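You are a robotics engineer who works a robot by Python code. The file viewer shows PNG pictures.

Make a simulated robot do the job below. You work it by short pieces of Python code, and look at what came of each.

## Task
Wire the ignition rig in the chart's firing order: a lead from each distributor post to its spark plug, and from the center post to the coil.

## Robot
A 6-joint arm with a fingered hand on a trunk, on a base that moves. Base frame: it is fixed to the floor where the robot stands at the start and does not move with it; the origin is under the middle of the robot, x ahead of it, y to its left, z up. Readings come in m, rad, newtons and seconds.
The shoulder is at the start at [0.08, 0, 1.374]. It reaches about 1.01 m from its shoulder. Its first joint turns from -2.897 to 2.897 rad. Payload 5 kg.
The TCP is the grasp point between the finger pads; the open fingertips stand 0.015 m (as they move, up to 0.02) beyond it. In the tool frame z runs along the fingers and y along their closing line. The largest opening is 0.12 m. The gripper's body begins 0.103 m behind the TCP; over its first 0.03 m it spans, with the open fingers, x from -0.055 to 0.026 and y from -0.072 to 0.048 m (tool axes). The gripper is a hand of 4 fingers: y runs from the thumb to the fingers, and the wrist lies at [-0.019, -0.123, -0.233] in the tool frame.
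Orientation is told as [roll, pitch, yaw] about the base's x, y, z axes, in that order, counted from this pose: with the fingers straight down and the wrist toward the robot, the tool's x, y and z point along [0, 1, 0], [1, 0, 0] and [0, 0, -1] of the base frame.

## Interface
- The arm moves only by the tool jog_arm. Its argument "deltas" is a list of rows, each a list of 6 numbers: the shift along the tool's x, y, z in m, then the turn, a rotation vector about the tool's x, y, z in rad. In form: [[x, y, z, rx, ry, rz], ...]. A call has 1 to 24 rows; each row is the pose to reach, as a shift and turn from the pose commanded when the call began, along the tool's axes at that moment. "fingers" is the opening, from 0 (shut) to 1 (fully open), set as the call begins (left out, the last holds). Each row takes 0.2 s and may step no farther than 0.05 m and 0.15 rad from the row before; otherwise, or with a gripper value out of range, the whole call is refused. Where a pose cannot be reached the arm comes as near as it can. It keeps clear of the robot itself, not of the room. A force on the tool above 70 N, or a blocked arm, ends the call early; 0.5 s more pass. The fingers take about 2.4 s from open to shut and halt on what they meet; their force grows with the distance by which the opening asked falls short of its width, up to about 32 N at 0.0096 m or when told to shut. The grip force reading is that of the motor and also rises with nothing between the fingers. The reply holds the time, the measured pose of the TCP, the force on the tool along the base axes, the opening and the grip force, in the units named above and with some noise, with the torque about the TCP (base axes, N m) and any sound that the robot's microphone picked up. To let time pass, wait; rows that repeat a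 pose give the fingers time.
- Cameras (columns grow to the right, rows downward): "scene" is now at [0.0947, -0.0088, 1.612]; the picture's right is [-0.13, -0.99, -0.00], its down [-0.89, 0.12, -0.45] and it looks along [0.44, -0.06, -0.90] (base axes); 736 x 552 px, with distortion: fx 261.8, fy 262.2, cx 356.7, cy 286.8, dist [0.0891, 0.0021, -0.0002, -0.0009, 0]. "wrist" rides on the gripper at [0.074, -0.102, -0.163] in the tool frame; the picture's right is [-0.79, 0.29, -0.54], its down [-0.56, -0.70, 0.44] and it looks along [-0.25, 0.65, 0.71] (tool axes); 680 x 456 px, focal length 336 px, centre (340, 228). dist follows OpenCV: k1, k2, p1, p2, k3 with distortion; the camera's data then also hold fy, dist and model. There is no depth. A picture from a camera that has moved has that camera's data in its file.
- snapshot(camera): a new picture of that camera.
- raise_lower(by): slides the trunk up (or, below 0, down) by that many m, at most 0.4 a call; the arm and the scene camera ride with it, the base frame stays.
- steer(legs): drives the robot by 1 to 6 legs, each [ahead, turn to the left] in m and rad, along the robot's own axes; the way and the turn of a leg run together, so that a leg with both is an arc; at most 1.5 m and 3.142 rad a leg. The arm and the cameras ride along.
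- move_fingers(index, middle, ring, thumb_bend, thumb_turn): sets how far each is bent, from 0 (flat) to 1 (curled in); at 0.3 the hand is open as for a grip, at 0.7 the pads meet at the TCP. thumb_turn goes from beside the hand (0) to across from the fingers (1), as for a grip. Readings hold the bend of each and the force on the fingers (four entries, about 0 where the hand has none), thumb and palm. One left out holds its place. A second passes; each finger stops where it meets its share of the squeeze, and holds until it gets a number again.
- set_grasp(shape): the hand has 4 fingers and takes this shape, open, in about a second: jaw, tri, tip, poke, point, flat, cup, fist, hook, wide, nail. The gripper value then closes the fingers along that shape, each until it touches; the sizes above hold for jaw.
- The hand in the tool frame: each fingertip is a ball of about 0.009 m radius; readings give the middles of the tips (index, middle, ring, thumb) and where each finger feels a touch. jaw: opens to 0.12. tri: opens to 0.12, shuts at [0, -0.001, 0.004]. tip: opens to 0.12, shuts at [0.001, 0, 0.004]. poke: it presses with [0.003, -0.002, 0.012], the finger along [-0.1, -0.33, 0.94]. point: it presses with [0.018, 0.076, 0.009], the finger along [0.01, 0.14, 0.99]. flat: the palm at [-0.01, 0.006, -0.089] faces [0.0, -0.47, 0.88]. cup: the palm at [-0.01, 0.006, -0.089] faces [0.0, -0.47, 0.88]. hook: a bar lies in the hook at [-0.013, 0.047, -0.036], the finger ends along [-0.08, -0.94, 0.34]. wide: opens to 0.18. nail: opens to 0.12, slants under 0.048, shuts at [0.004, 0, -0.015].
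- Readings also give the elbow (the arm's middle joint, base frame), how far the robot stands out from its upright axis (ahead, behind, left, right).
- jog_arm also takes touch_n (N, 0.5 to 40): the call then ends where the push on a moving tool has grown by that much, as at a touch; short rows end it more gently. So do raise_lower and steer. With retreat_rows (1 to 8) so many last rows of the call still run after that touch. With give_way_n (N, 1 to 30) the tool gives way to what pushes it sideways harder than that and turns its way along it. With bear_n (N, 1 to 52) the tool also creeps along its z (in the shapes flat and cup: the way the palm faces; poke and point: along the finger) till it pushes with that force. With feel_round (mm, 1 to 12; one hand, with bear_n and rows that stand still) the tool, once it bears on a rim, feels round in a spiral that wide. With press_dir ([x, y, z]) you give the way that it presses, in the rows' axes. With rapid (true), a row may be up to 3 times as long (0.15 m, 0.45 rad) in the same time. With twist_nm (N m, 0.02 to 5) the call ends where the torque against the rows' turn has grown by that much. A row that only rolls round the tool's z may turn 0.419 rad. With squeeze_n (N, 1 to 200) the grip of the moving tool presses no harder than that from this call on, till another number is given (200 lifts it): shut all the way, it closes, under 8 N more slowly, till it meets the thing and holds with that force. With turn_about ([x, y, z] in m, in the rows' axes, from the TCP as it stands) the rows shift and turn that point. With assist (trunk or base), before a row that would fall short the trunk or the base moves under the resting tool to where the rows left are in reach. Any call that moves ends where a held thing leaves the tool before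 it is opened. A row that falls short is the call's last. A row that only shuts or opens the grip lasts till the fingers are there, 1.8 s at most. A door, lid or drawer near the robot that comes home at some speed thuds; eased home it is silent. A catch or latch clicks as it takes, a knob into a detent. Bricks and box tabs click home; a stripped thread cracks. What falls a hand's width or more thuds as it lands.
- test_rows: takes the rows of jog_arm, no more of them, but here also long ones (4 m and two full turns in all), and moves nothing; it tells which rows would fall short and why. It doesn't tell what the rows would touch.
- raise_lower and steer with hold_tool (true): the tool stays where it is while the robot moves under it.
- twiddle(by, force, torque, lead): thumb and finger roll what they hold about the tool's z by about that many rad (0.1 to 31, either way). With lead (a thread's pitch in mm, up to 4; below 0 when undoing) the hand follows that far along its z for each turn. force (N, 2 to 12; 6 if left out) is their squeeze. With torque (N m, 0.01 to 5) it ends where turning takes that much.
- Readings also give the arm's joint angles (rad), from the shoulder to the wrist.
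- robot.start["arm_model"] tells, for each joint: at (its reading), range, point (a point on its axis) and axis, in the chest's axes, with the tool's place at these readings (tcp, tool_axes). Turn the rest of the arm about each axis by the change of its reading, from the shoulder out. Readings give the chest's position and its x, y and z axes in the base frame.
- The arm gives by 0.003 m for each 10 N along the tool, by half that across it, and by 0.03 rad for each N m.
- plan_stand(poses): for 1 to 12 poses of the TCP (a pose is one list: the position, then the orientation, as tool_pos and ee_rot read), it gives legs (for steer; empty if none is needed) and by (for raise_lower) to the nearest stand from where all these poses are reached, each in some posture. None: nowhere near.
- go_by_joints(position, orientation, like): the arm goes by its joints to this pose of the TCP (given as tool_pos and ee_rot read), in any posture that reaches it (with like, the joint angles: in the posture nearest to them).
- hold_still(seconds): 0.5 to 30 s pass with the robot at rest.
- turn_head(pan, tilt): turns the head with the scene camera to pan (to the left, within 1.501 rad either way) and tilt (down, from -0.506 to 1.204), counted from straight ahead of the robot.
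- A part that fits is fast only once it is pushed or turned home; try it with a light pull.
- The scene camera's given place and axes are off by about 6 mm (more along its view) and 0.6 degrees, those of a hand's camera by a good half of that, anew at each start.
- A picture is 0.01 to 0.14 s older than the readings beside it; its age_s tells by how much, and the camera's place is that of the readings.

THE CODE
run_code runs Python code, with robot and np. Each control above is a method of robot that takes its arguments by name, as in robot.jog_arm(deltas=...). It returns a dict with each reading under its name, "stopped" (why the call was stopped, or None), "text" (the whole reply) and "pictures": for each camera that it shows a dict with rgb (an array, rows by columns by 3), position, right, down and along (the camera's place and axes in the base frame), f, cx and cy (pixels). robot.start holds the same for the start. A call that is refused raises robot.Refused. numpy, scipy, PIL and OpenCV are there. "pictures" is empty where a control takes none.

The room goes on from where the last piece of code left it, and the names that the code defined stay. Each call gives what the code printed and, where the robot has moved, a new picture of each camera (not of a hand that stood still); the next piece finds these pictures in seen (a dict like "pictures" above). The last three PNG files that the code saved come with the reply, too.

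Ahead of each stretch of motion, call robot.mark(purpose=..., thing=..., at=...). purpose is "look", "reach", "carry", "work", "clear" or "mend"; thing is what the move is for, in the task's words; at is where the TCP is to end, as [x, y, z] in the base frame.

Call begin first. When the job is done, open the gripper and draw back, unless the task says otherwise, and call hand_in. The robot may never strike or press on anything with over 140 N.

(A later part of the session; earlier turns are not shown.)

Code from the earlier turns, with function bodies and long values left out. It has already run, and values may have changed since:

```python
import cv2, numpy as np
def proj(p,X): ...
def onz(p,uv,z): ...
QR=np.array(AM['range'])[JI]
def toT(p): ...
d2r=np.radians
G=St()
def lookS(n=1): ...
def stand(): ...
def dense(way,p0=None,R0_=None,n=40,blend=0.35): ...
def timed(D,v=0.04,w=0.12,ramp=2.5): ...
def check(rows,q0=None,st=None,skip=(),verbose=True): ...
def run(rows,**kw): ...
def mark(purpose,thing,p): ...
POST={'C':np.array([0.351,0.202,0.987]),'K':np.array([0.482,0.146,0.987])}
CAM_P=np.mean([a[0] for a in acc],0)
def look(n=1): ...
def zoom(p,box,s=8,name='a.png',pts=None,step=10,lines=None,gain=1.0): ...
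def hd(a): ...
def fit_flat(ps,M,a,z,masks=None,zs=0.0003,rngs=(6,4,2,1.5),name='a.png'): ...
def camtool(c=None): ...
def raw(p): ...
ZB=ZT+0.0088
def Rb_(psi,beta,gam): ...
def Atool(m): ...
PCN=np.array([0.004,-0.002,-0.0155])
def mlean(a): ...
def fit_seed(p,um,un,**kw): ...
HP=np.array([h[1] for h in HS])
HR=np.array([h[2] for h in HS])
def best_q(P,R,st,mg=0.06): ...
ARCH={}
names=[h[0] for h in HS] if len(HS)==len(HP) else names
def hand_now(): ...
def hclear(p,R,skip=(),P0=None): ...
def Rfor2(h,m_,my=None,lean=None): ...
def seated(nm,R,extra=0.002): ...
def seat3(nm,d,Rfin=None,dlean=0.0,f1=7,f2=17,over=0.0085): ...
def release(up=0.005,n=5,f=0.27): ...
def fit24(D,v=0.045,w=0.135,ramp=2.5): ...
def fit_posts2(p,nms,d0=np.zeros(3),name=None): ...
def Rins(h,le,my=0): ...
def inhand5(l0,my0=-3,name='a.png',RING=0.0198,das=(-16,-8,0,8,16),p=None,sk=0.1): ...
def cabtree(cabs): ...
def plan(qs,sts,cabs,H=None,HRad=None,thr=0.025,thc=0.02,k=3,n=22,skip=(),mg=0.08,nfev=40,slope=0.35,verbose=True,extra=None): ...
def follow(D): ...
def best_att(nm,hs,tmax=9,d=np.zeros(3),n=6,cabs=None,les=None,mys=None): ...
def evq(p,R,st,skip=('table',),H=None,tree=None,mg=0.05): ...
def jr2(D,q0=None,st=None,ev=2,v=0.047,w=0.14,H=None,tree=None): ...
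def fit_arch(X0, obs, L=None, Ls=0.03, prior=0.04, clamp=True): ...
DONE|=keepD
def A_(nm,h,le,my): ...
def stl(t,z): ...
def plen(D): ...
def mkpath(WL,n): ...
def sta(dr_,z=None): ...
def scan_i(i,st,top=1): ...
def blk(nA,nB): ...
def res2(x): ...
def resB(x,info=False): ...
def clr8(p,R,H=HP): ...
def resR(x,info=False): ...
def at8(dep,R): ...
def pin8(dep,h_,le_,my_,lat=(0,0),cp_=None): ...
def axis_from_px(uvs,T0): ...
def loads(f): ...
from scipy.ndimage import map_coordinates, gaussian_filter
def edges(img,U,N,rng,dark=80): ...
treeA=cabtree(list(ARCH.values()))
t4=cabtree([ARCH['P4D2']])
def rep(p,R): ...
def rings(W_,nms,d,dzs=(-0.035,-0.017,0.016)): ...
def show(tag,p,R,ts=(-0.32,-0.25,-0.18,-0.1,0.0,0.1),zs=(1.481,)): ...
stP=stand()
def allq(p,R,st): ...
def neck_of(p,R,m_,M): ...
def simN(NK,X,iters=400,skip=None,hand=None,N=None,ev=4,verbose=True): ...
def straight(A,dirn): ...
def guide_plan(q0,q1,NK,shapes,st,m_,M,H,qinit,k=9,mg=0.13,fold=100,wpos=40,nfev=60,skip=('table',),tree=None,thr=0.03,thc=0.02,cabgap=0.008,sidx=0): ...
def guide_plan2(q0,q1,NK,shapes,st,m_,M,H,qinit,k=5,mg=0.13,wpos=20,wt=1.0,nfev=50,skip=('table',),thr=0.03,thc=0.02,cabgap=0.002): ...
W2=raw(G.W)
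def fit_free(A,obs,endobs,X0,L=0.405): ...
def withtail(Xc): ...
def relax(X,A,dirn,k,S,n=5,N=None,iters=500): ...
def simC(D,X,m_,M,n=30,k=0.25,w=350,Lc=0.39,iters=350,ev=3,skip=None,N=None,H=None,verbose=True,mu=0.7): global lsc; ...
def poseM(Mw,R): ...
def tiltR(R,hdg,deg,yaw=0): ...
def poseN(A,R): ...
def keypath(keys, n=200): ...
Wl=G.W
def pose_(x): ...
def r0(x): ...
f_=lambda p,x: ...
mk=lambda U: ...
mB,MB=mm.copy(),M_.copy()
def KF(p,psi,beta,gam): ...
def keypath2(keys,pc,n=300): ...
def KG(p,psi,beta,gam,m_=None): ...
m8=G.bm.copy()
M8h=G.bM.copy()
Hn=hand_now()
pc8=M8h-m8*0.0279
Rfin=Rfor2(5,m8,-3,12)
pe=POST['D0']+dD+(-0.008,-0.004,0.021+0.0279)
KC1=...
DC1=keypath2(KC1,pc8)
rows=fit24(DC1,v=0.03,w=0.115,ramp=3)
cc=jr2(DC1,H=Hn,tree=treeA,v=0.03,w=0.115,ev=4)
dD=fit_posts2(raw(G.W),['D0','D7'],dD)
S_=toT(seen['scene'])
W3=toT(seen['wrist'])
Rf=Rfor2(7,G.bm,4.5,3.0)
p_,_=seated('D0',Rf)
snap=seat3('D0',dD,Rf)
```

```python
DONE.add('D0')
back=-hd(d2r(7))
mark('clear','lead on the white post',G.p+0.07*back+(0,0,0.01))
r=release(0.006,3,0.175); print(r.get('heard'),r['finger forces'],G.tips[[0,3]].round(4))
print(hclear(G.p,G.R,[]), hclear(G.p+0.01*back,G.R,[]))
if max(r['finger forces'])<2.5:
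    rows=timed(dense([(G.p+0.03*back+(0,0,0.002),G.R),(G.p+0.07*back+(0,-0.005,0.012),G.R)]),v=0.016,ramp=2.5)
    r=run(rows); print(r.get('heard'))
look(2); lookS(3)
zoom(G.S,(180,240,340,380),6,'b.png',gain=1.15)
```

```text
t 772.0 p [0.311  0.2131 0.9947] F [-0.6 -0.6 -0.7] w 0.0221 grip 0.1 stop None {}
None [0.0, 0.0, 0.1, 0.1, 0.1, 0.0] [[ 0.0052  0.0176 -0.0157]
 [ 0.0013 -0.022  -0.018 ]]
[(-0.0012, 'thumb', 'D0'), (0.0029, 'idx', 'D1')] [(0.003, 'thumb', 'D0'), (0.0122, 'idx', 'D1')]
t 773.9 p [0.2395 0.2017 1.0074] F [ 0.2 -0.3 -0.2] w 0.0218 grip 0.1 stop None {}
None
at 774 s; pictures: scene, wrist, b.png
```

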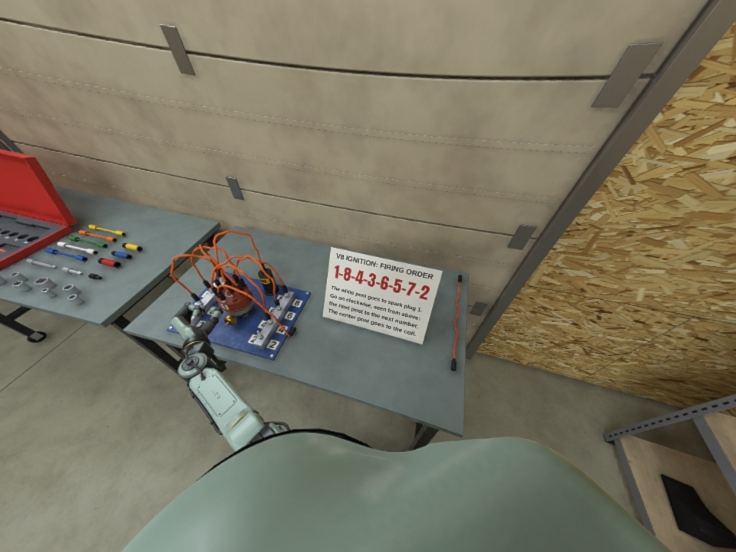

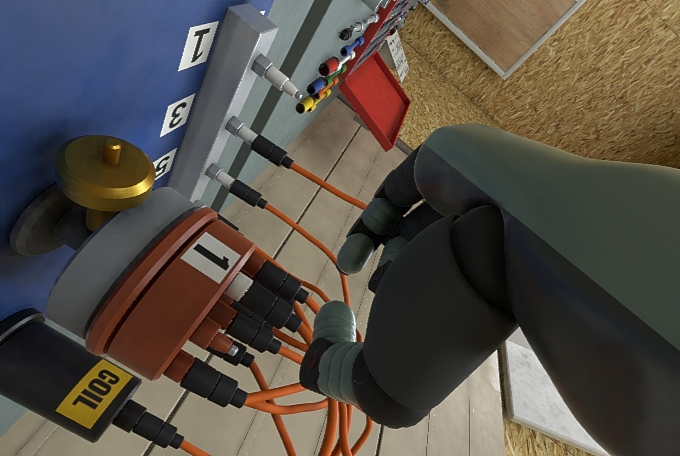

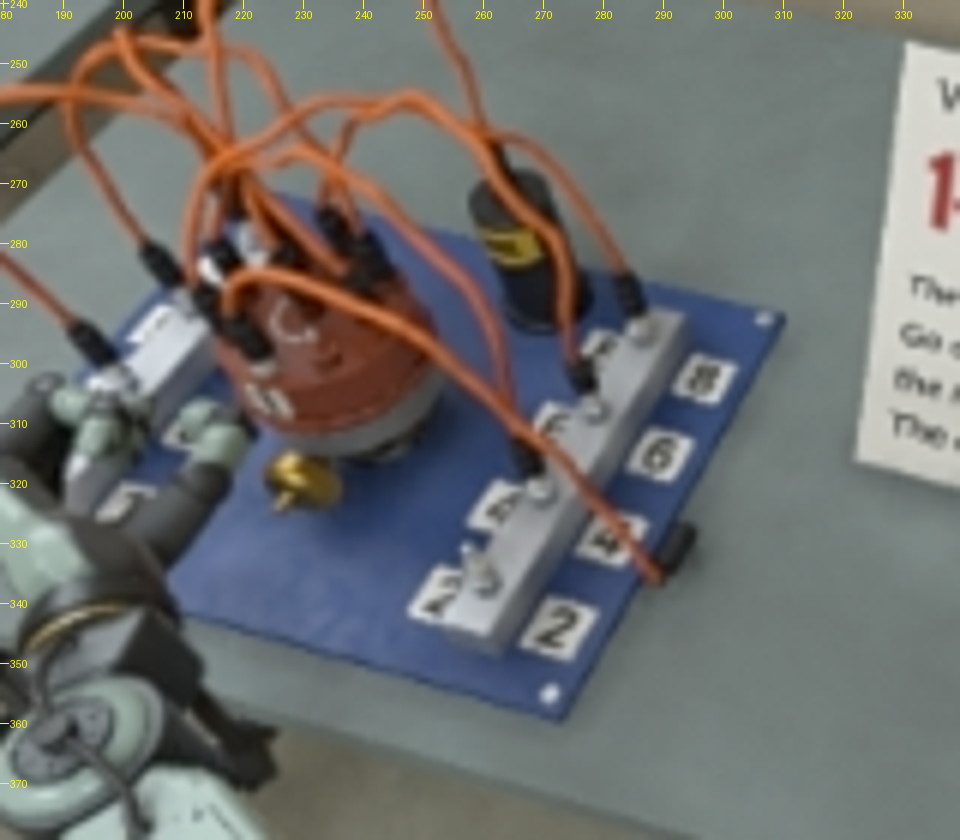

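```python
S_=G.S
kn=['P2','P4','P6','P8','D0','D7']
print(proj(S_,np.array([POST['P2'],POST['P4']+(0,0,0.026),POST['D0']+(0,0,0.026),POST['D7'],(0.195,-0.03,0.8285),(0.53,-0.03,0.8285)])).round(1))
zoom(S_,(250,300,320,365),14,'a.png',gain=1.3)
Mt,at=fit_seed(S_,(294.3,327.5),(289.8,335.5),name='c.png')
print(Mt-0.043*hd(at))
```

```text
[[254.3 333.7]
 [262.9 314.2]
 [215.  293.4]
 [228.3 297.3]
 [273.8 360.5]
 [311.4 293.4]]
boot [ 0.3439 -0.0322  0.1593  0.8283] deg 9.1 sd [0.0007 0.001  0.0371 0.0002] (45, 0.56)
[ 0.3014 -0.039   0.8283]
at 774 s; pictures: a.png, c.png
```

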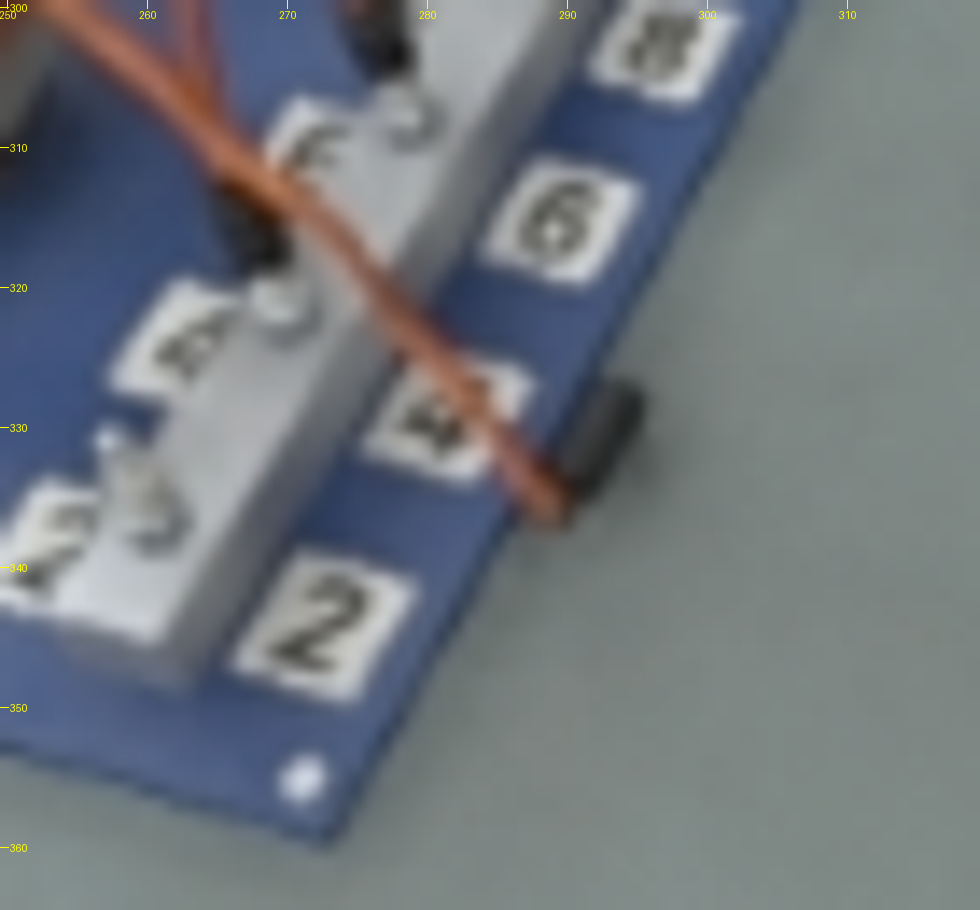

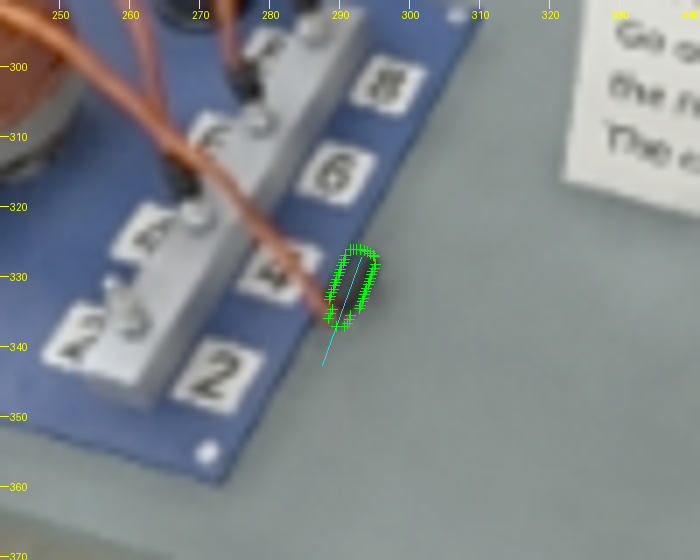

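```python
offS=np.array([-2.9,2.4])
for nm,u_ in (('corner',(273.3,359.7)),('neck',(289,336)),('mouth',(294.3,327.3)),('edge',(300,312))): print(nm,onz(S_,np.array(u_)+offS,ZB).round(4))
Nt=onz(S_,np.array((289,336))+offS,ZB)
US=np.array([(217.5,291),(219,287),(223,285),(230,286.5),(238,290),(246,294.5),(253,300),(259,305),(265,310.5),(271,314.5),(277,321),(283,328),(288.5,335)])
A0_=POST['D0']+(0,0,0.026)
X0,_=mkpath([A0_,(0.295,0.19,1.06),(0.29,0.12,1.06),(0.29,0.03,0.96),Nt],25)
Xt,lt,ct_=fit_arch(X0,[(S_,US+offS,0.5)],None,0.006,0.03,True); print(Xt[::2].round(3),lt,ct_)
tt_=cabtree([Xt]); print('gap lead 4 %.3f'%(t4.query(Xt)[0].min()-0.007))
tg=Xt[-1]-Xt[-3]; tg/=np.linalg.norm(tg); print(tg)
def cabpose(P,tg,roll,le):
    # tool m (lean le) along tg; roll=0: closing axis horizontal, fingers from above
    psi=np.arctan2(tg[1],tg[0]); beta=np.arcsin(-tg[2])
    R=Rb_(psi,beta,d2r(roll))@Atool(mlean(d2r(le))).T
    return P-R@PCN,R
Pc=Nt-0.027*tg
Hop=HP.copy()
for le in (-15,0,15):
  for roll in (0,-20,-40,-60,20):
    p,R=cabpose(Pc,tg,roll,le)
    P=p+Hop@R.T; d_=tt_.query(P[20:])[0]-HR[20:]-0.0035
    s='le %d roll %d z %s %s own %.0f %s:'%(le,roll,R[:,2].round(2),hclear(p,R,[],Hop)[0],d_.min()*1e3,names[20+d_.argmin()])
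    for t in (-0.32,-0.25,-0.18,-0.1):
        e=evq(p,R,stP if t==-0.32 else stl(t,1.481),('table','board'),Hop,treeA,0.0)
        if e is None: s+=' -'
        else:
            q=e[0]; mj=np.minimum(q-QR[:,0],QR[:,1]-q); s+=' [m%.2f q3 %.2f q4 %.2f q7 %.2f]'%(mj.min(),q[2],q[3],q[5])
    print(s)
```

```text
corner [ 0.1862 -0.0211  0.8283]
neck [ 0.2901 -0.0292  0.8283]
mouth [ 0.3317 -0.0307  0.8283]
edge [ 0.4064 -0.0193  0.8283]
[[ 0.297  0.208  1.011]
 [ 0.299  0.193  1.038]
 [ 0.299  0.165  1.054]
 [ 0.299  0.133  1.056]
 [ 0.297  0.103  1.045]
 [ 0.294  0.076  1.027]
 [ 0.292  0.054  1.003]
 [ 0.292  0.034  0.977]
 [ 0.293  0.018  0.949]
 [ 0.293  0.004  0.92 ]
 [ 0.293 -0.008  0.89 ]
 [ 0.292 -0.019  0.859]
 [ 0.29  -0.029  0.828]] 0.38874676216567294 12.516438830225884
gap lead 4 0.014
[-0.053  -0.3113 -0.9488]
le -15 roll 0 z [ 0.17  0.98 -0.06] (-0.0463, 'cam', 'table') own 21 mid: - - - [m0.07 q3 0.69 q4 1.26 q7 2.54]
le -15 roll -20 z [ 0.48  0.87 -0.04] (-0.0373, 'cam', 'table') own 21 mid: - [m0.48 q3 0.65 q4 1.55 q7 2.52] [m0.39 q3 0.93 q4 1.48 q7 2.61] [m0.25 q3 1.11 q4 1.41 q7 2.64]
le -15 roll -40 z [0.74 0.67 0.01] (-0.0344, 'cam', 'table') own 21 mid: [m0.53 q3 0.72 q4 1.83 q7 2.39] [m0.32 q3 1.03 q4 1.71 q7 2.52] [m0.17 q3 1.20 q4 1.64 q7 2.56] [m0.04 q3 1.33 q4 1.56 q7 2.56]
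le -15 roll -60 z [0.92 0.39 0.09] (-0.0379, 'cam', 'table') own 21 mid: [m0.41 q3 0.88 q4 2.32 q7 1.99] [m0.20 q3 1.13 q4 2.17 q7 2.13] [m0.05 q3 1.29 q4 2.06 q7 2.22] -
le -15 roll 20 z [-0.17  0.99 -0.04] (-0.06, 'flange', 'chart') own 21 mid: - - - -
le 0 roll 0 z [ 0.16  0.94 -0.32] (-0.0031, 'cam', 'table') own 18 mid: - - [m0.16 q3 0.76 q4 1.20 q7 2.84] [m0.11 q3 1.04 q4 1.16 q7 2.88]
le 0 roll -20 z [ 0.49  0.82 -0.3 ] (0.0054, 'cam', 'table') own 18 mid: [m0.17 q3 0.59 q4 1.39 q7 2.83] [m0.03 q3 0.99 q4 1.32 q7 2.97] [m0.01 q3 1.20 q4 1.28 q7 2.99] [m0.03 q3 1.36 q4 1.24 q7 2.97]
le 0 roll -40 z [ 0.76  0.61 -0.24] (0.007, 'cam', 'table') own 18 mid: [m0.01 q3 1.02 q4 1.42 q7 2.99] - - -
le 0 roll -60 z [ 0.93  0.32 -0.16] (0.0012, 'idx', 'board') own 18 mid: [m0.07 q3 1.14 q4 1.55 q7 2.93] - [m0.00 q3 1.51 q4 1.47 q7 2.97] -
le 0 roll 20 z [-0.19  0.94 -0.3 ] (-0.0443, 'flange', 'chart') own 18 mid: - - - -
le 15 roll 0 z [ 0.14  0.82 -0.55] (0.015, 'idx', 'board') own 13 mid: - - - -
le 15 roll -20 z [ 0.46  0.71 -0.53] (0.0135, 'idx', 'board') own 13 mid: - [m0.06 q3 1.14 q4 1.08 q7 -2.94] [m0.06 q3 1.35 q4 1.07 q7 -2.94] [m0.01 q3 1.52 q4 1.05 q7 -2.99]
le 15 roll -40 z [ 0.72  0.51 -0.48] (0.01, 'idx', 'board') own 12 mid: [m0.25 q3 1.15 q4 1.01 q7 -2.75] [m0.27 q3 1.40 q4 1.00 q7 -2.74] [m0.14 q3 1.56 q4 1.01 q7 -2.78] -
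le 15 roll -60 z [ 0.89  0.23 -0.4 ] (0.0068, 'idx', 'board') own 12 mid: [m0.37 q3 1.27 q4 0.64 q7 -2.29] [m0.18 q3 1.49 q4 0.67 q7 -2.32] [m0.02 q3 1.64 q4 0.76 q7 -2.44] -
le 15 roll 20 z [-0.19  0.82 -0.53] (-0.0209, 'flange', 'chart') own 13 mid: - - - -
at 774 s; pictures: none, as the robot has not moved
```

```python
ARCH_T=Xt
def Hopen(w):
    P=HP.copy(); tI=np.array([0.0052,0.0176+(w-0.0221)/2,-0.0157]); tT=np.array([0.0013,-0.022-(w-0.0221)/2,-0.018])
    dI=tI-HP[0]; dT=tT-HP[10]
    for i in range(10): P[i]+=dI*max(0,1-i/9); P[10+i]+=dT*max(0,1-i/9)
    return P
Ho=Hopen(0.027)
Pc=Nt-0.031*tg
for h in (15,25,35,45):
  for le in (24,32):
    for my in (-8,0):
        R=Rins(h,le,my); p=Pc-R@PCN; mt=R.T@tg
        P=p+Ho@R.T; d_=tt_.query(P[20:])[0]-HR[20:]-0.0035
        e=evq(p,R,stP,('table','board'),Ho,treeA,0.0)
        print(h,le,my,'cable in hand lean %.0f my %.0f'%(np.degrees(np.arctan2(mt[2],mt[0])),np.degrees(np.arcsin(mt[1]))),hclear(p,R,[],Ho),'own %.0f'%(d_.min()*1e3),None if e is None else e[0].round(2))
for h in (-10,0,10,20):
    for le in (15,25):
        s='P1 h %d le %d'%(h,le)
        for t in (-0.12,-0.06,0.0):
            for dz in (0.0,0.075):
                p,R=A_('P1',h,le,-3); q=best_q(p+(0,0,dz),R,stl(t,1.481),0.0)
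                s+=' -' if q is None else ' [%.2f %.2f %.2f]'%(q[2],q[3],q[4])
            s+=' |'
        print(s)
```

```text
15 24 -8 cable in hand lean 17 my -25 [(0.0027, 'cam', 'table'), (0.0081, 'idx', 'railR')] own 6 [ 0.3   0.13  1.16  1.7  -0.26 -2.97]
15 24 0 cable in hand lean 16 my -17 [(0.0063, 'idx', 'railR'), (0.0146, 'idx', 'P2')] own 9 [ 0.3   0.13  1.21  1.19 -0.31 -2.59]
15 32 -8 cable in hand lean 25 my -25 [(0.0088, 'idx', 'railR'), (0.0141, 'idx', 'P2')] own -2 [ 0.31  0.14  1.23  1.11 -0.32 -2.29]
15 32 0 cable in hand lean 24 my -17 [(0.0078, 'idx', 'railR'), (0.0145, 'idx', 'P2')] own 2 [ 0.32  0.15  1.26  0.83 -0.44 -2.15]
25 24 -8 cable in hand lean 14 my -24 [(0.0027, 'cam', 'table'), (0.0124, 'idx', 'railR')] own 9 [ 0.39  0.16  1.12  1.6  -0.52 -2.94]
25 24 0 cable in hand lean 13 my -15 [(0.0132, 'idx', 'railR'), (0.0174, 'cam', 'table')] own 11 [ 0.39  0.16  1.17  1.33 -0.55 -2.8 ]
25 32 -8 cable in hand lean 22 my -24 [(0.0123, 'idx', 'railR'), (0.0204, 'idx', 'P2')] own 2 [ 0.4   0.17  1.18  1.27 -0.55 -2.54]
25 32 0 cable in hand lean 21 my -15 [(0.0131, 'idx', 'railR'), (0.0193, 'idx', 'board')] own 5 [ 0.39  0.19  1.21  1.06 -0.63 -2.46]
35 24 -8 cable in hand lean 11 my -22 [(0.0027, 'cam', 'table'), (0.0171, 'idx', 'railR')] own 12 [ 0.47  0.22  1.03  1.55 -0.76 -2.98]
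35 24 0 cable in hand lean 11 my -13 [(0.0174, 'cam', 'table'), (0.0182, 'idx', 'railR')] own 14 [ 0.46  0.22  1.09  1.36 -0.78 -2.92]
35 32 -8 cable in hand lean 19 my -22 [(0.0168, 'idx', 'railR'), (0.0224, 'idx', 'board')] own 5 [ 0.47  0.23  1.09  1.33 -0.78 -2.68]
35 32 0 cable in hand lean 19 my -13 [(0.0181, 'idx', 'railR'), (0.0193, 'idx', 'board')] own 7 [ 0.46  0.25  1.13  1.15 -0.84 -2.65]
45 24 -8 cable in hand lean 9 my -19 [(0.0027, 'cam', 'table'), (0.0223, 'idx', 'board')] own 14 None
45 24 0 cable in hand lean 9 my -11 [(0.0174, 'cam', 'table'), (0.0192, 'idx', 'board')] own 15 None
45 32 -8 cable in hand lean 17 my -20 [(0.022, 'idx', 'railR'), (0.0224, 'idx', 'board')] own 8 [ 0.52  0.32  0.96  1.34 -0.99 -2.79]
45 32 0 cable in hand lean 17 my -11 [(0.0193, 'idx', 'board'), (0.0239, 'idx', 'railR')] own 10 [ 0.51  0.33  1.01  1.2  -1.03 -2.8 ]
P1 h -10 le 15 [0.42 -1.72 -0.94] [0.96 -1.44 -0.94] | [0.89 -1.55 -0.98] [1.22 -1.38 -1.01] | [1.13 -1.48 -1.05] [1.41 -1.35 -1.08] |
P1 h -10 le 25 [0.75 -1.40 -0.85] [1.09 -1.18 -0.93] | [1.06 -1.30 -0.93] [1.33 -1.14 -1.01] | [1.28 -1.26 -1.01] [1.52 -1.14 -1.09] |
P1 h 0 le 15 [0.77 -1.68 -0.72] [1.14 -1.36 -0.73] | [1.07 -1.55 -0.77] [1.36 -1.30 -0.80] | [1.27 -1.49 -0.84] [1.53 -1.29 -0.88] |
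P1 h 0 le 25 [0.95 -1.32 -0.66] [1.24 -1.05 -0.75] | [1.20 -1.23 -0.73] [1.46 -1.02 -0.83] | [1.39 -1.20 -0.81] [1.63 -1.03 -0.91] |
P1 h 10 le 15 [0.94 -1.70 -0.49] [1.26 -1.23 -0.52] | [1.19 -1.55 -0.53] [1.46 -1.17 -0.58] | [1.37 -1.48 -0.60] [1.63 -1.17 -0.66] |
P1 h 10 le 25 [1.07 -1.17 -0.45] [1.34 -0.82 -0.59] | [1.30 -1.08 -0.53] [1.54 -0.81 -0.66] | [1.48 -1.07 -0.59] [1.71 -0.84 -0.72] |
P1 h 20 le 15 [1.04 -1.78 -0.24] [1.34 -0.90 -0.31] | [1.27 -1.53 -0.28] [1.53 -0.87 -0.37] | [1.44 -1.45 -0.34] [1.69 -0.92 -0.43] |
P1 h 20 le 25 [1.15 -0.78 -0.26] [1.41 -0.42 -0.46] | [1.36 -0.73 -0.33] [1.60 -0.45 -0.52] | [1.54 -0.78 -0.38] [1.76 -0.52 -0.56] |
at 774 s; pictures: none, as the robot has not moved
```

```python
Rc_=Rins(35,28,6)
pcab=Pc-Rc_@PCN
phov=pcab-0.04*hd(d2r(35))+(0,0,0.008)
qh=best_q(phov,Rc_,stP,0.03); print(qh,G.q.round(2))
CABS=list(ARCH.values())+[Xt]
out=plan([[G.q,(G.q+qh)/2+np.array([0,-0.15,0.35,0,-0.15,0]),qh]],[stP],CABS,H=Ho,thr=0.03,thc=0.03,verbose=2)
D1_=out[0][0]; print(plen(D1_))
```

```text
[ 0.4637  0.1223  1.3212  1.085  -0.8709 -2.695 ] [-0.21  0.41  1.05 -1.6  -0.39  0.04]
0 [0.238 0.2   1.007] [-0.21  0.41  1.05 -1.6  -0.39  0.04] rigid 0.060 idx cab 0.066 idx
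2 [0.235 0.173 1.   ] [-0.18  0.32  1.21 -1.25 -0.35 -0.31] rigid 0.065 idx cab 0.072 idx
4 [0.232 0.145 0.993] [-0.14  0.24  1.34 -0.87 -0.33 -0.67] rigid 0.072 idx cab 0.074 thumb
6 [0.229 0.116 0.984] [-0.09  0.17  1.45 -0.5  -0.33 -1.03] rigid 0.079 thumb cab 0.067 thumb
8 [0.228 0.089 0.975] [-0.03  0.11  1.53 -0.15 -0.35 -1.37] rigid 0.065 thumb cab 0.062 thumb
10 [0.228 0.064 0.964] [ 0.04  0.07  1.58  0.17 -0.4  -1.68] rigid 0.056 idx cab 0.059 thumb
12 [0.23  0.041 0.951] [ 0.11  0.03  1.61  0.43 -0.47 -1.94] rigid 0.040 idx cab 0.056 thumb
14 [0.235 0.02  0.936] [ 0.19  0.02  1.6   0.65 -0.55 -2.16] rigid 0.031 idx cab 0.053 thumb
16 [0.242 0.003 0.918] [ 0.28  0.02  1.57  0.81 -0.64 -2.34] rigid 0.033 idx cab 0.049 thumb
18 [ 0.251 -0.013  0.897] [ 0.36  0.05  1.5   0.94 -0.73 -2.49] rigid 0.038 idx cab 0.043 thumb
20 [ 0.263 -0.026  0.874] [ 0.43  0.09  1.39  1.04 -0.83 -2.63] rigid 0.036 idx cab 0.037 thumb
21 [ 0.27  -0.031  0.862] [ 0.46  0.12  1.32  1.09 -0.87 -2.69] rigid 0.025 idx cab 0.033 thumb
(np.float64(0.29411775584730687), np.float64(38.59549338035649))
at 774 s; pictures: none, as the robot has not moved
```

```python
rows=timed(follow(D1_),v=0.021,w=0.1,ramp=2.5)
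cc=check(rows,skip=('table',))
mark('reach','free end of the eighth lead',pcab)
r=run(rows,fingers=0.225); print(G.q.round(2))
look(3); lookS(3)
zoom(G.S,(240,290,330,380),10,'b.png',gain=1.15)
W_=raw(G.W)
zoom(W_,(200,140,440,360),4,'a.png',lines=[proj(W_,Xt[16:])],gain=1.3)
```

```text
rows 17 clear (0.025, 'idx', 'board', 16) joint margin 0.24 max step 0.25 end q [ 0.46  0.12  1.33  1.08 -0.87 -2.69]
t 777.6 p [ 0.2713 -0.0326  0.8596] F [-0.6  0.2 -0.2] w 0.027 grip 0.0 stop None {}
[ 0.47  0.12  1.32  1.09 -0.87 -2.71]
at 778 s; pictures: scene, wrist, b.png, a.png
```

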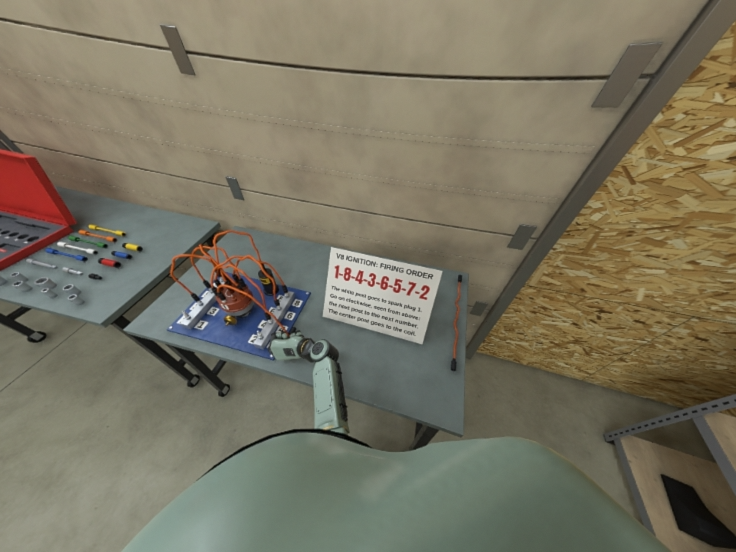

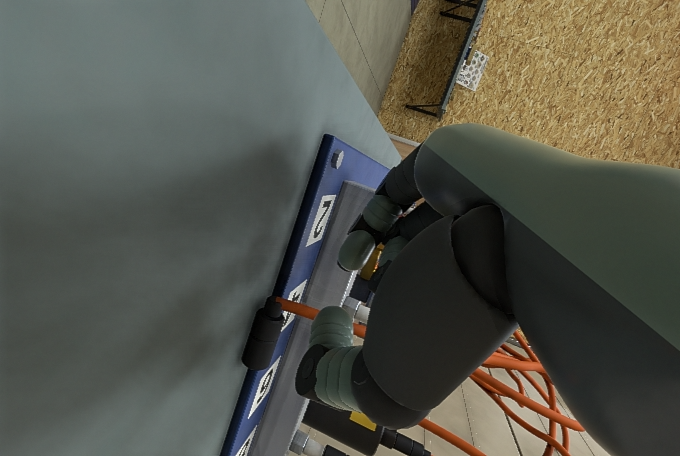

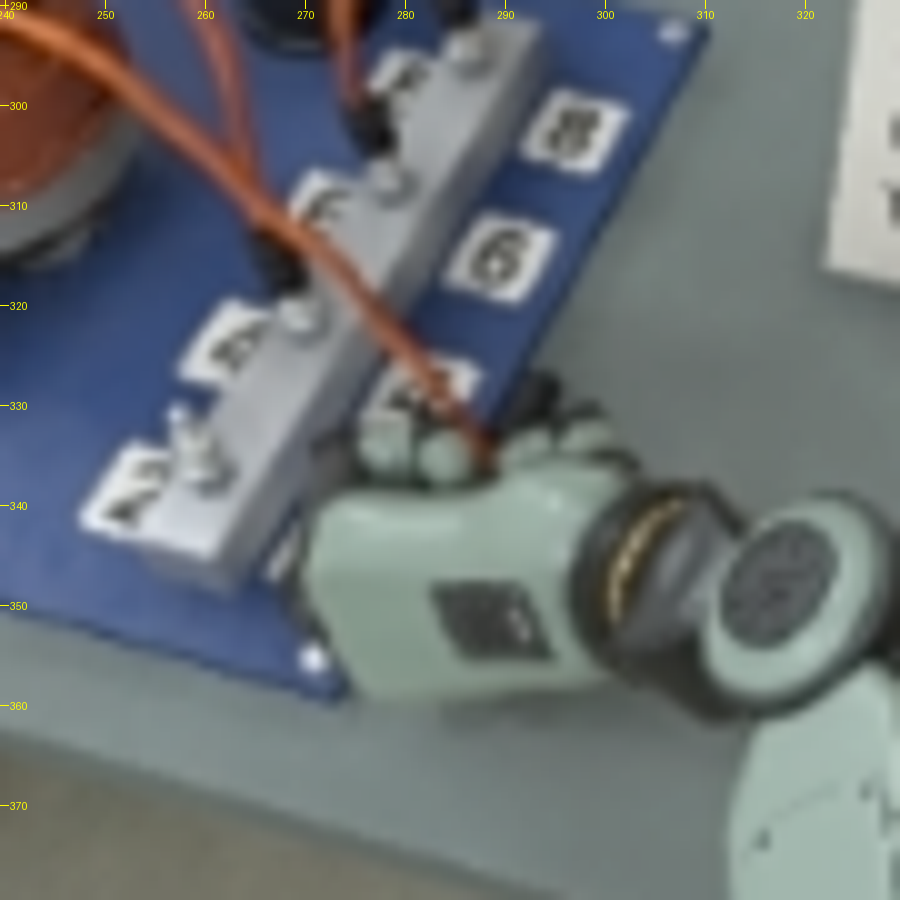

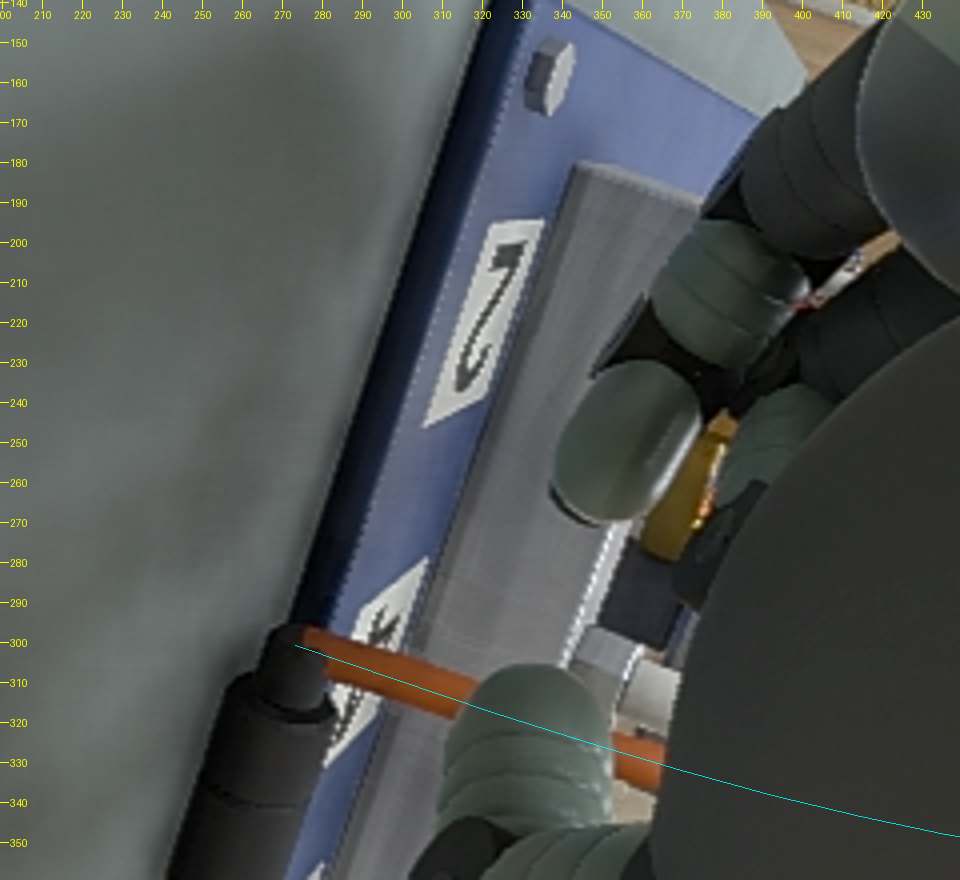

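```python
Mt,at=fit_flat([W_],np.array([0.333,-0.031]),0.0,ZB,masks=[lambda U:(U[:,0]<272)|(U[:,1]>330)],zs=0.001,rngs=(6,4,2,1.5))
Nw=Mt-0.043*hd(at); print('neck',Nw,'model',Nt, proj(W_,Nw[None]))
print(G.tips[[0,3]], (G.R.T@(Pc-G.p)).round(4))
print(fit_posts2(W_,['P2'],np.zeros(3)) if False else '')
```

```text
boot [ 0.3306 -0.0321 -0.0145  0.8299] deg -0.8 sd [0.0006 0.0008 0.0131 0.0002] (36, 0.14)
neck [ 0.2876 -0.0315  0.8299] model [ 0.2901 -0.0292  0.8283] [[275.3204 299.7045]]
[[ 0.0029  0.0224 -0.0138]
 [ 0.003  -0.0242 -0.0166]] [-0.0054 -0.0031  0.0216]
at 778 s; pictures: a.png
```

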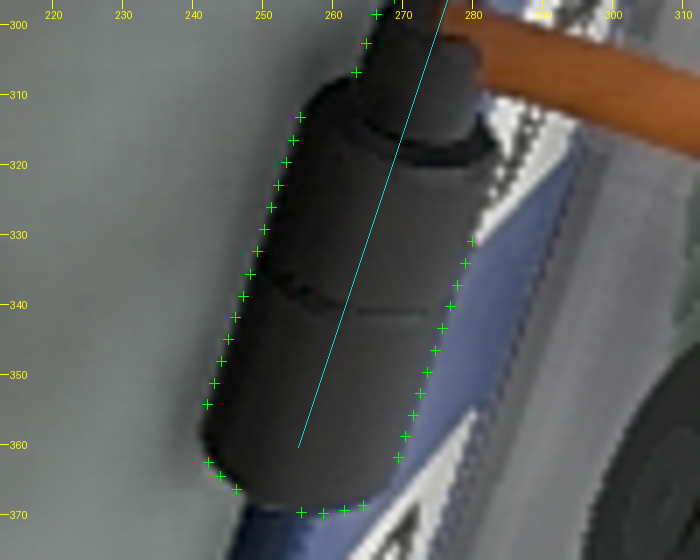

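```python
Pc=Nw-0.030*tg; cc_=np.array([0.004,-0.0012,-0.0168])
pcab=Pc-Rc_@cc_
print(hclear(pcab,Rc_,[],hand_now()))
rows=timed(dense([(pcab-0.012*hd(d2r(35)),Rc_),(pcab,Rc_)]),v=0.01,ramp=2)
mark('reach','free end of the eighth lead',pcab)
r=run(rows); look(2)
W_=raw(G.W); zoom(W_,(260,230,400,340),6,'b.png',lines=[proj(W_,np.array([Nw,Pc,Nw-0.06*tg]))],pts=proj(W_,(G.p+G.R@cc_)[None]),gain=1.5)
err=G.R.T@(Pc-G.p)-cc_; print('err',err.round(4))
if np.abs(err[1:]).max()<0.003 and max(r['finger forces'])<1:
    r=run([(G.p,G.R)]*4,fingers=0.0,squeeze_n=20); print(r['finger forces'],G.tips[[0,3]])
    look(2); W_=raw(G.W); zoom(W_,(260,230,400,340),6,'a.png',gain=1.5)
```

```text
[(0.0172, 'idx', 'board'), (0.0202, 'idx', 'railR')]
t 779.3 p [ 0.2996 -0.0145  0.8522] F [ 0.9 -0.1  0.4] w 0.027 grip 0.1 stop None {}
err [-0.001   0.0017  0.0015]
t 781.6 p [ 0.2994 -0.0147  0.852 ] F [-0.3 -0.3 -0.7] w 0.0 grip 19.9 stop None {}
[0.1, 0.0, 0.1, 0.0, 0.1, 0.0] [[ 0.0061  0.0057 -0.0143]
 [ 0.0031 -0.0136 -0.0158]]
at 782 s; pictures: scene, wrist, b.png, a.png
```

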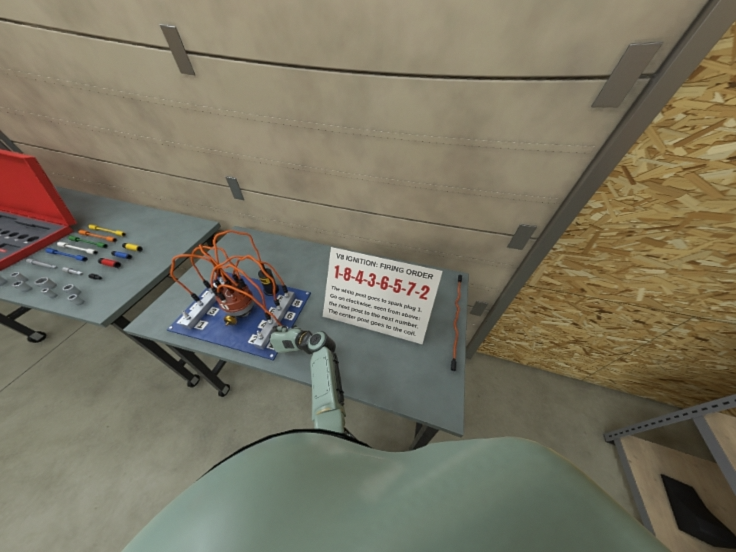

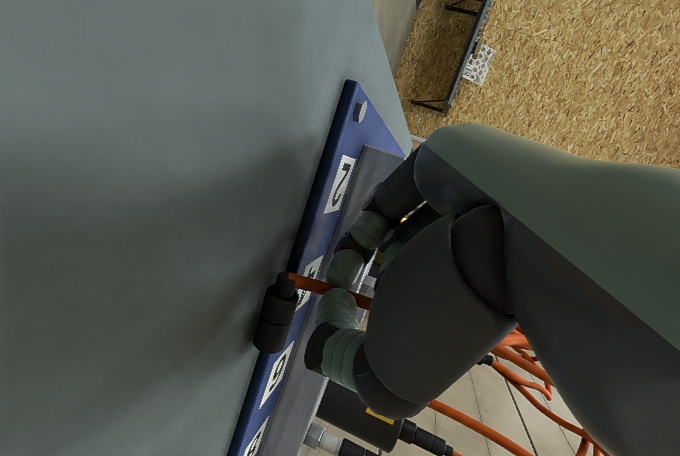

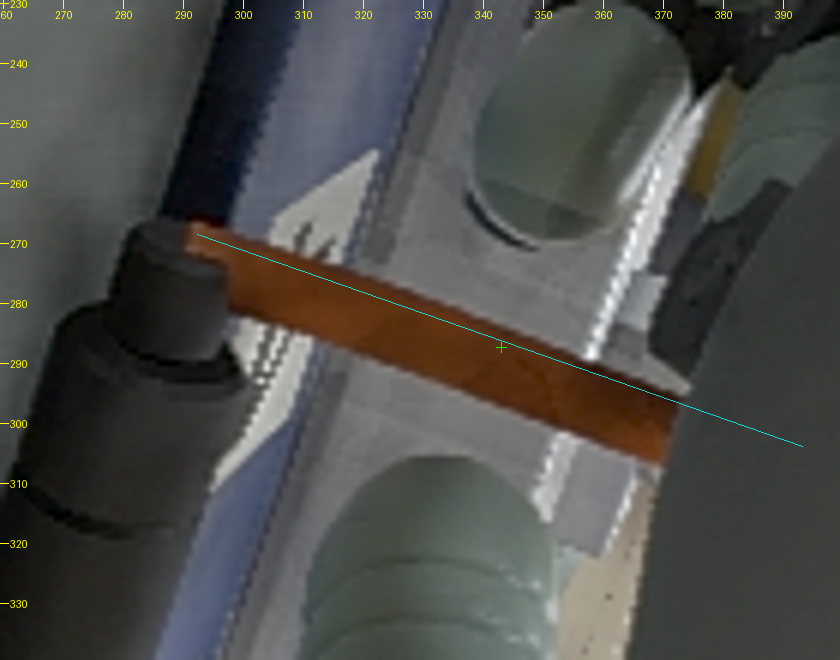

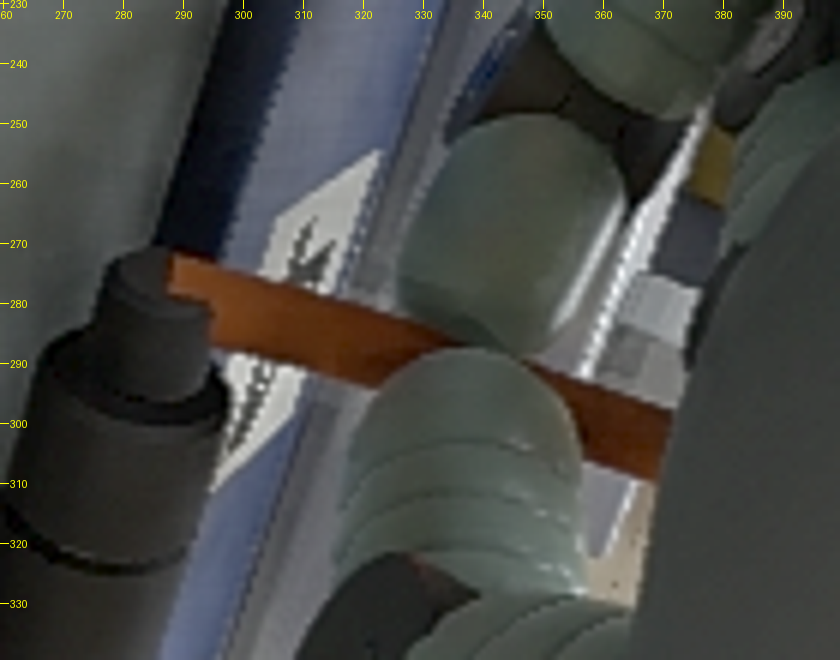

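```python
ct=camtool()
def ray(P,u): 
    d=P['along']+P['right']*(u[0]-P['cx'])/P['f']+P['down']*(u[1]-P['cy'])/P['f']; return d/np.linalg.norm(d)
tgt=G.R.T@tg
for u_ in ((340,293.5),):
    d=ray(ct,u_)
    for L in np.arange(0.180,0.212,0.003):
        P=ct['position']+L*d
        f=lambda c_:np.linalg.norm(np.cross(c_-P,tgt))
        print('%.3f'%L,P.round(4),'to idx %.4f thumb %.4f'%(f(G.tips[0]),f(G.tips[3])),'width px %.1f'%(0.007/L*336))
# apparent width
img=G.W['rgb'].astype(float); red=img[...,0]-img[...,2]
n_=np.array([-0.3,0.954]); 
for c0 in ((300,281.5),(310,284.5),(362,301)):
    ts=np.arange(-10,10.01,0.1); X=np.array(c0)+np.outer(ts,n_); pr=map_coordinates(red,[X[:,1],X[:,0]],order=1)
    on=ts[pr>0.5*pr.max()]; print(c0,on.min(),on.max(),on.max()-on.min())
Mt2,at2=fit_flat([raw(G.W)],Mt,at,ZB,masks=[lambda U:(U[:,0]<284)|(U[:,1]>300)],zs=0.001,rngs=(8,5,3,2,1.5))
Nw2=Mt2-0.043*hd(at2); print(Nw2,(G.R.T@(Nw2-0.03*tg-G.p)).round(4))
```

```text
0.180 [ 0.0056 -0.0071 -0.0192] to idx 0.0137 thumb 0.0077 width px 13.1
0.183 [ 0.0045 -0.0055 -0.0168] to idx 0.0116 thumb 0.0082 width px 12.9
0.186 [ 0.0035 -0.004  -0.0145] to idx 0.0100 thumb 0.0097 width px 12.6
0.189 [ 0.0024 -0.0025 -0.0121] to idx 0.0090 thumb 0.0117 width px 12.4
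0.192 [ 0.0013 -0.001  -0.0097] to idx 0.0090 thumb 0.0140 width px 12.2
0.195 [ 0.0003  0.0005 -0.0074] to idx 0.0099 thumb 0.0166 width px 12.1
0.198 [-0.0008  0.0021 -0.005 ] to idx 0.0115 thumb 0.0192 width px 11.9
0.201 [-0.0019  0.0036 -0.0027] to idx 0.0135 thumb 0.0219 width px 11.7
0.204 [-0.003   0.0051 -0.0003] to idx 0.0159 thumb 0.0247 width px 11.5
0.207 [-0.004   0.0066  0.002 ] to idx 0.0184 thumb 0.0275 width px 11.4
0.210 [-0.0051  0.0081  0.0044] to idx 0.0210 thumb 0.0303 width px 11.2
(300, 281.5) -5.700000000000015 6.1999999999999424 11.899999999999958
(310, 284.5) -6.2000000000000135 5.499999999999945 11.699999999999958
(362, 301) -5.800000000000015 6.29999999999994 12.099999999999955
boot [ 0.3327 -0.0331  0.1123  0.8301] deg 6.4 sd [0.0005 0.0007 0.0135 0.0002] (32, 0.25)
[ 0.29   -0.0379  0.8301] [ 0.0042 -0.0059 -0.0167]
at 782 s; pictures: a.png
```

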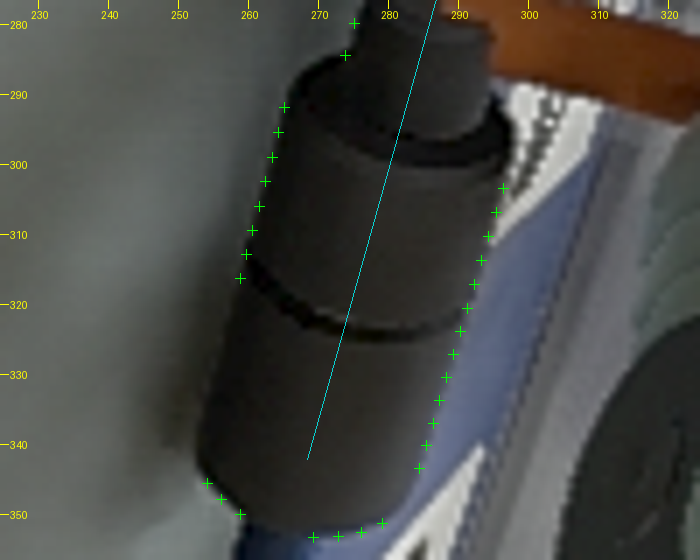

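```python
def cabwidth(rgb,c0,dirn,half=10,alongs=(-3,-1.5,0,1.5,3)):
    img=rgb.astype(float); red=(img[...,0]-img[...,2])/(img.sum(2)+15)
    dirn=np.array(dirn,float); dirn/=np.linalg.norm(dirn); n_=np.array([-dirn[1],dirn[0]])
    ts=np.arange(-half,half+0.01,0.05); pr=0
    for a in alongs:
        X=np.array(c0)+a*dirn+np.outer(ts,n_); pr=pr+map_coordinates(red,[X[:,1],X[:,0]],order=1)/len(alongs)
    mid=np.median(pr[np.abs(ts)<3]); lo=np.median(pr[:20]); hi=np.median(pr[-20:])
    a=ts[np.argmax(pr>(mid+lo)/2)]; b=ts[::-1][np.argmax(pr[::-1]>(mid+hi)/2)]
    return b-a,np.array(c0)+n_*(a+b)/2
nkB=MB-mB*0.050; zc=(nkB-ct['position'])@ct['along']; u0=proj(ct,nkB[None])[0]
w0,c0=cabwidth(Wl['rgb'],(304,304.5),(-0.85,0.52)); print('calib',u0,c0,w0,zc,'diam',w0*zc/335.6)
for c_ in ((300,281.5),(310,284.5),(363,301)):
    w_,cc0=cabwidth(G.W['rgb'],c_,(0.954,0.3)); z_=w0*zc/w_; d=ray(ct,cc0); P=ct['position']+d*z_/(d@ct['along'])
    print(c_,round(w_,2),P.round(4),(G.p+G.R@P).round(4))
lookS(3); zoom(G.S,(265,315,310,355),18,'b.png',gain=1.3,pts=proj(G.S,G.p+G.tips[[0,3]]@G.R.T)-offS)
```

```text
calib [311.3768 300.669 ] [304.8219 305.8435] 10.450000000000149 0.19291461561940887 diam 0.006007025426766541
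(300, 281.5) 12.4 [ 0.0292 -0.0159 -0.0224] [ 0.2855 -0.0485  0.8405]
(310, 284.5) 12.05 [ 0.0234 -0.0129 -0.0206] [ 0.2869 -0.0431  0.8444]
(363, 301) 11.6 [-0.005  -0.0081 -0.026 ] [ 0.289  -0.0316  0.8713]
at 782 s; pictures: b.png
```

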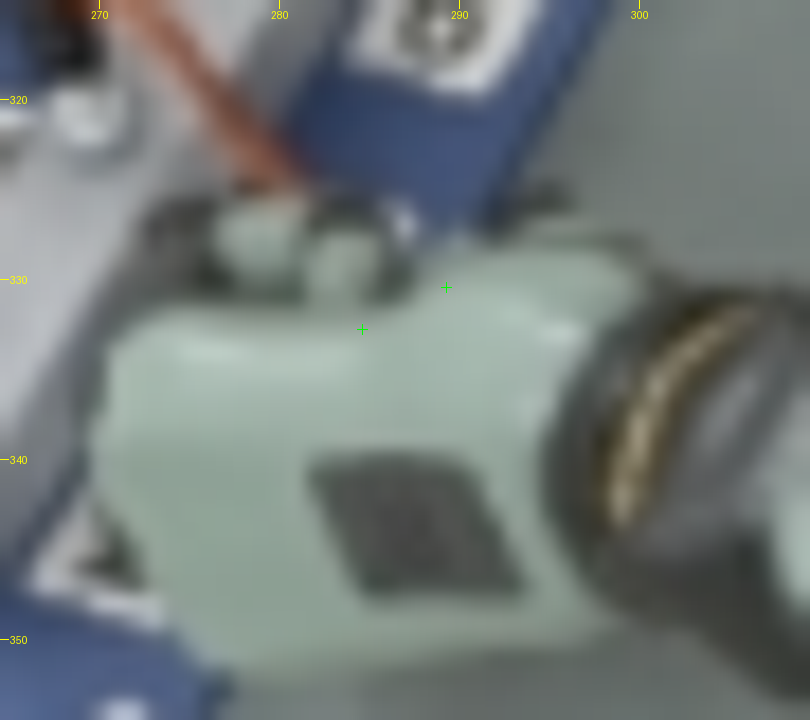

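```python
W_=raw(G.W)
Xd=np.concatenate([np.linspace(a,b,6)[:-1] for a,b in zip(Xt[19:-1],Xt[20:])]+[Xt[-1:]])
U=proj(W_,Xd)
for x_,y_ in ((300,276),(320,282.2),(343,289.6),(368,300)):
    i=np.abs(U[:,0]-x_).argmin(); print(x_,y_,U[i].round(1),(G.R.T@(Xd[i]-G.p)).round(4))
# shift along the hover ray that makes the model fit this view
camH=phov+Rc_@CAM_P
for dl in (-0.012,-0.006,0,0.006,0.012):
    Y=Xd+dl*(Xd-camH)/np.linalg.norm(Xd-camH,axis=1)[:,None]; U=proj(W_,Y); o=np.argsort(U[:,0])
    i=np.abs(U[:,0]-340).argmin()
    print(dl,[round(float(np.interp(x_,U[o,0],U[o,1])-y_),1) for x_,y_ in ((300,276),(320,282.2),(343,289.6),(368,300))],(G.R.T@(Y[i]-G.p)).round(4))
look(5); zoom(G.W,(305,260,385,315),13,'a.png',gain=2.6)
```

```text
300 276 [301.5 274.7] [ 0.0251 -0.0015 -0.0054]
320 282.2 [318.  280.6] [ 0.0157 -0.0005 -0.0079]
343 289.6 [345.1 290. ] [ 0.0001  0.0013 -0.012 ]
368 300 [366.4 297. ] [-0.0124  0.003  -0.0153]
-0.012 [-4.1, -3.2, -2.6, -4.6] [ 0.0076 -0.0043 -0.021 ]
-0.006 [-2.9, -2.0, -1.4, -3.5] [ 0.0054 -0.0017 -0.0161]
0 [-1.8, -0.9, -0.4, -2.4] [ 0.0032  0.001  -0.0112]
0.006 [-0.7, 0.1, 0.6, -1.5] [ 0.001   0.0036 -0.0063]
0.012 [0.3, 1.1, 1.6, -0.5] [-0.0012  0.0063 -0.0013]
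at 782 s; pictures: a.png
```

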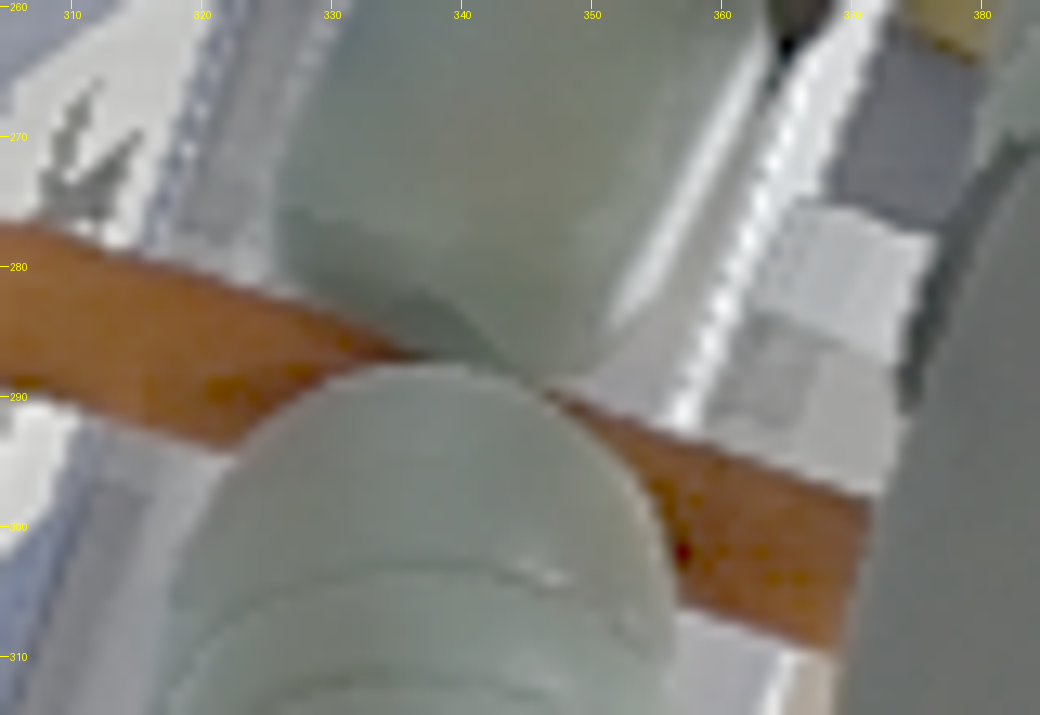

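```python
p1=G.p+G.R@np.array([0.002,0.0052,0.0125]); R1=G.R.copy()
print(hclear(p1,R1,[],Hopen(0.02)))
mark('mend','free end of the eighth lead',p1)
rows=[(G.p.copy(),R1)]*2+timed(dense([(p1,R1)]),v=0.005,ramp=1)
r=run(rows,fingers=0.17); look(2)
W_=raw(G.W); zoom(W_,(260,230,400,340),6,'b.png',pts=proj(W_,(G.p+G.R@np.array([0.0045,-0.003,-0.0155]))[None]),gain=1.5)
print(cabwidth(G.W['rgb'],(320,281),(0.954,0.3)),r['finger forces'])
```

```text
[(0.0084, 'idx', 'board'), (0.0174, 'idx', 'railR')]
t 783.9 p [ 0.3044 -0.0048  0.8441] F [ 0.1 -0.  -0.3] w 0.0219 grip 0.1 stop None {}
(np.float64(12.900000000000183), array([320.135 , 280.5707])) [0.0, 0.0, 0.0, 0.0, 0.1, 0.0]
at 784 s; pictures: scene, wrist, b.png
```

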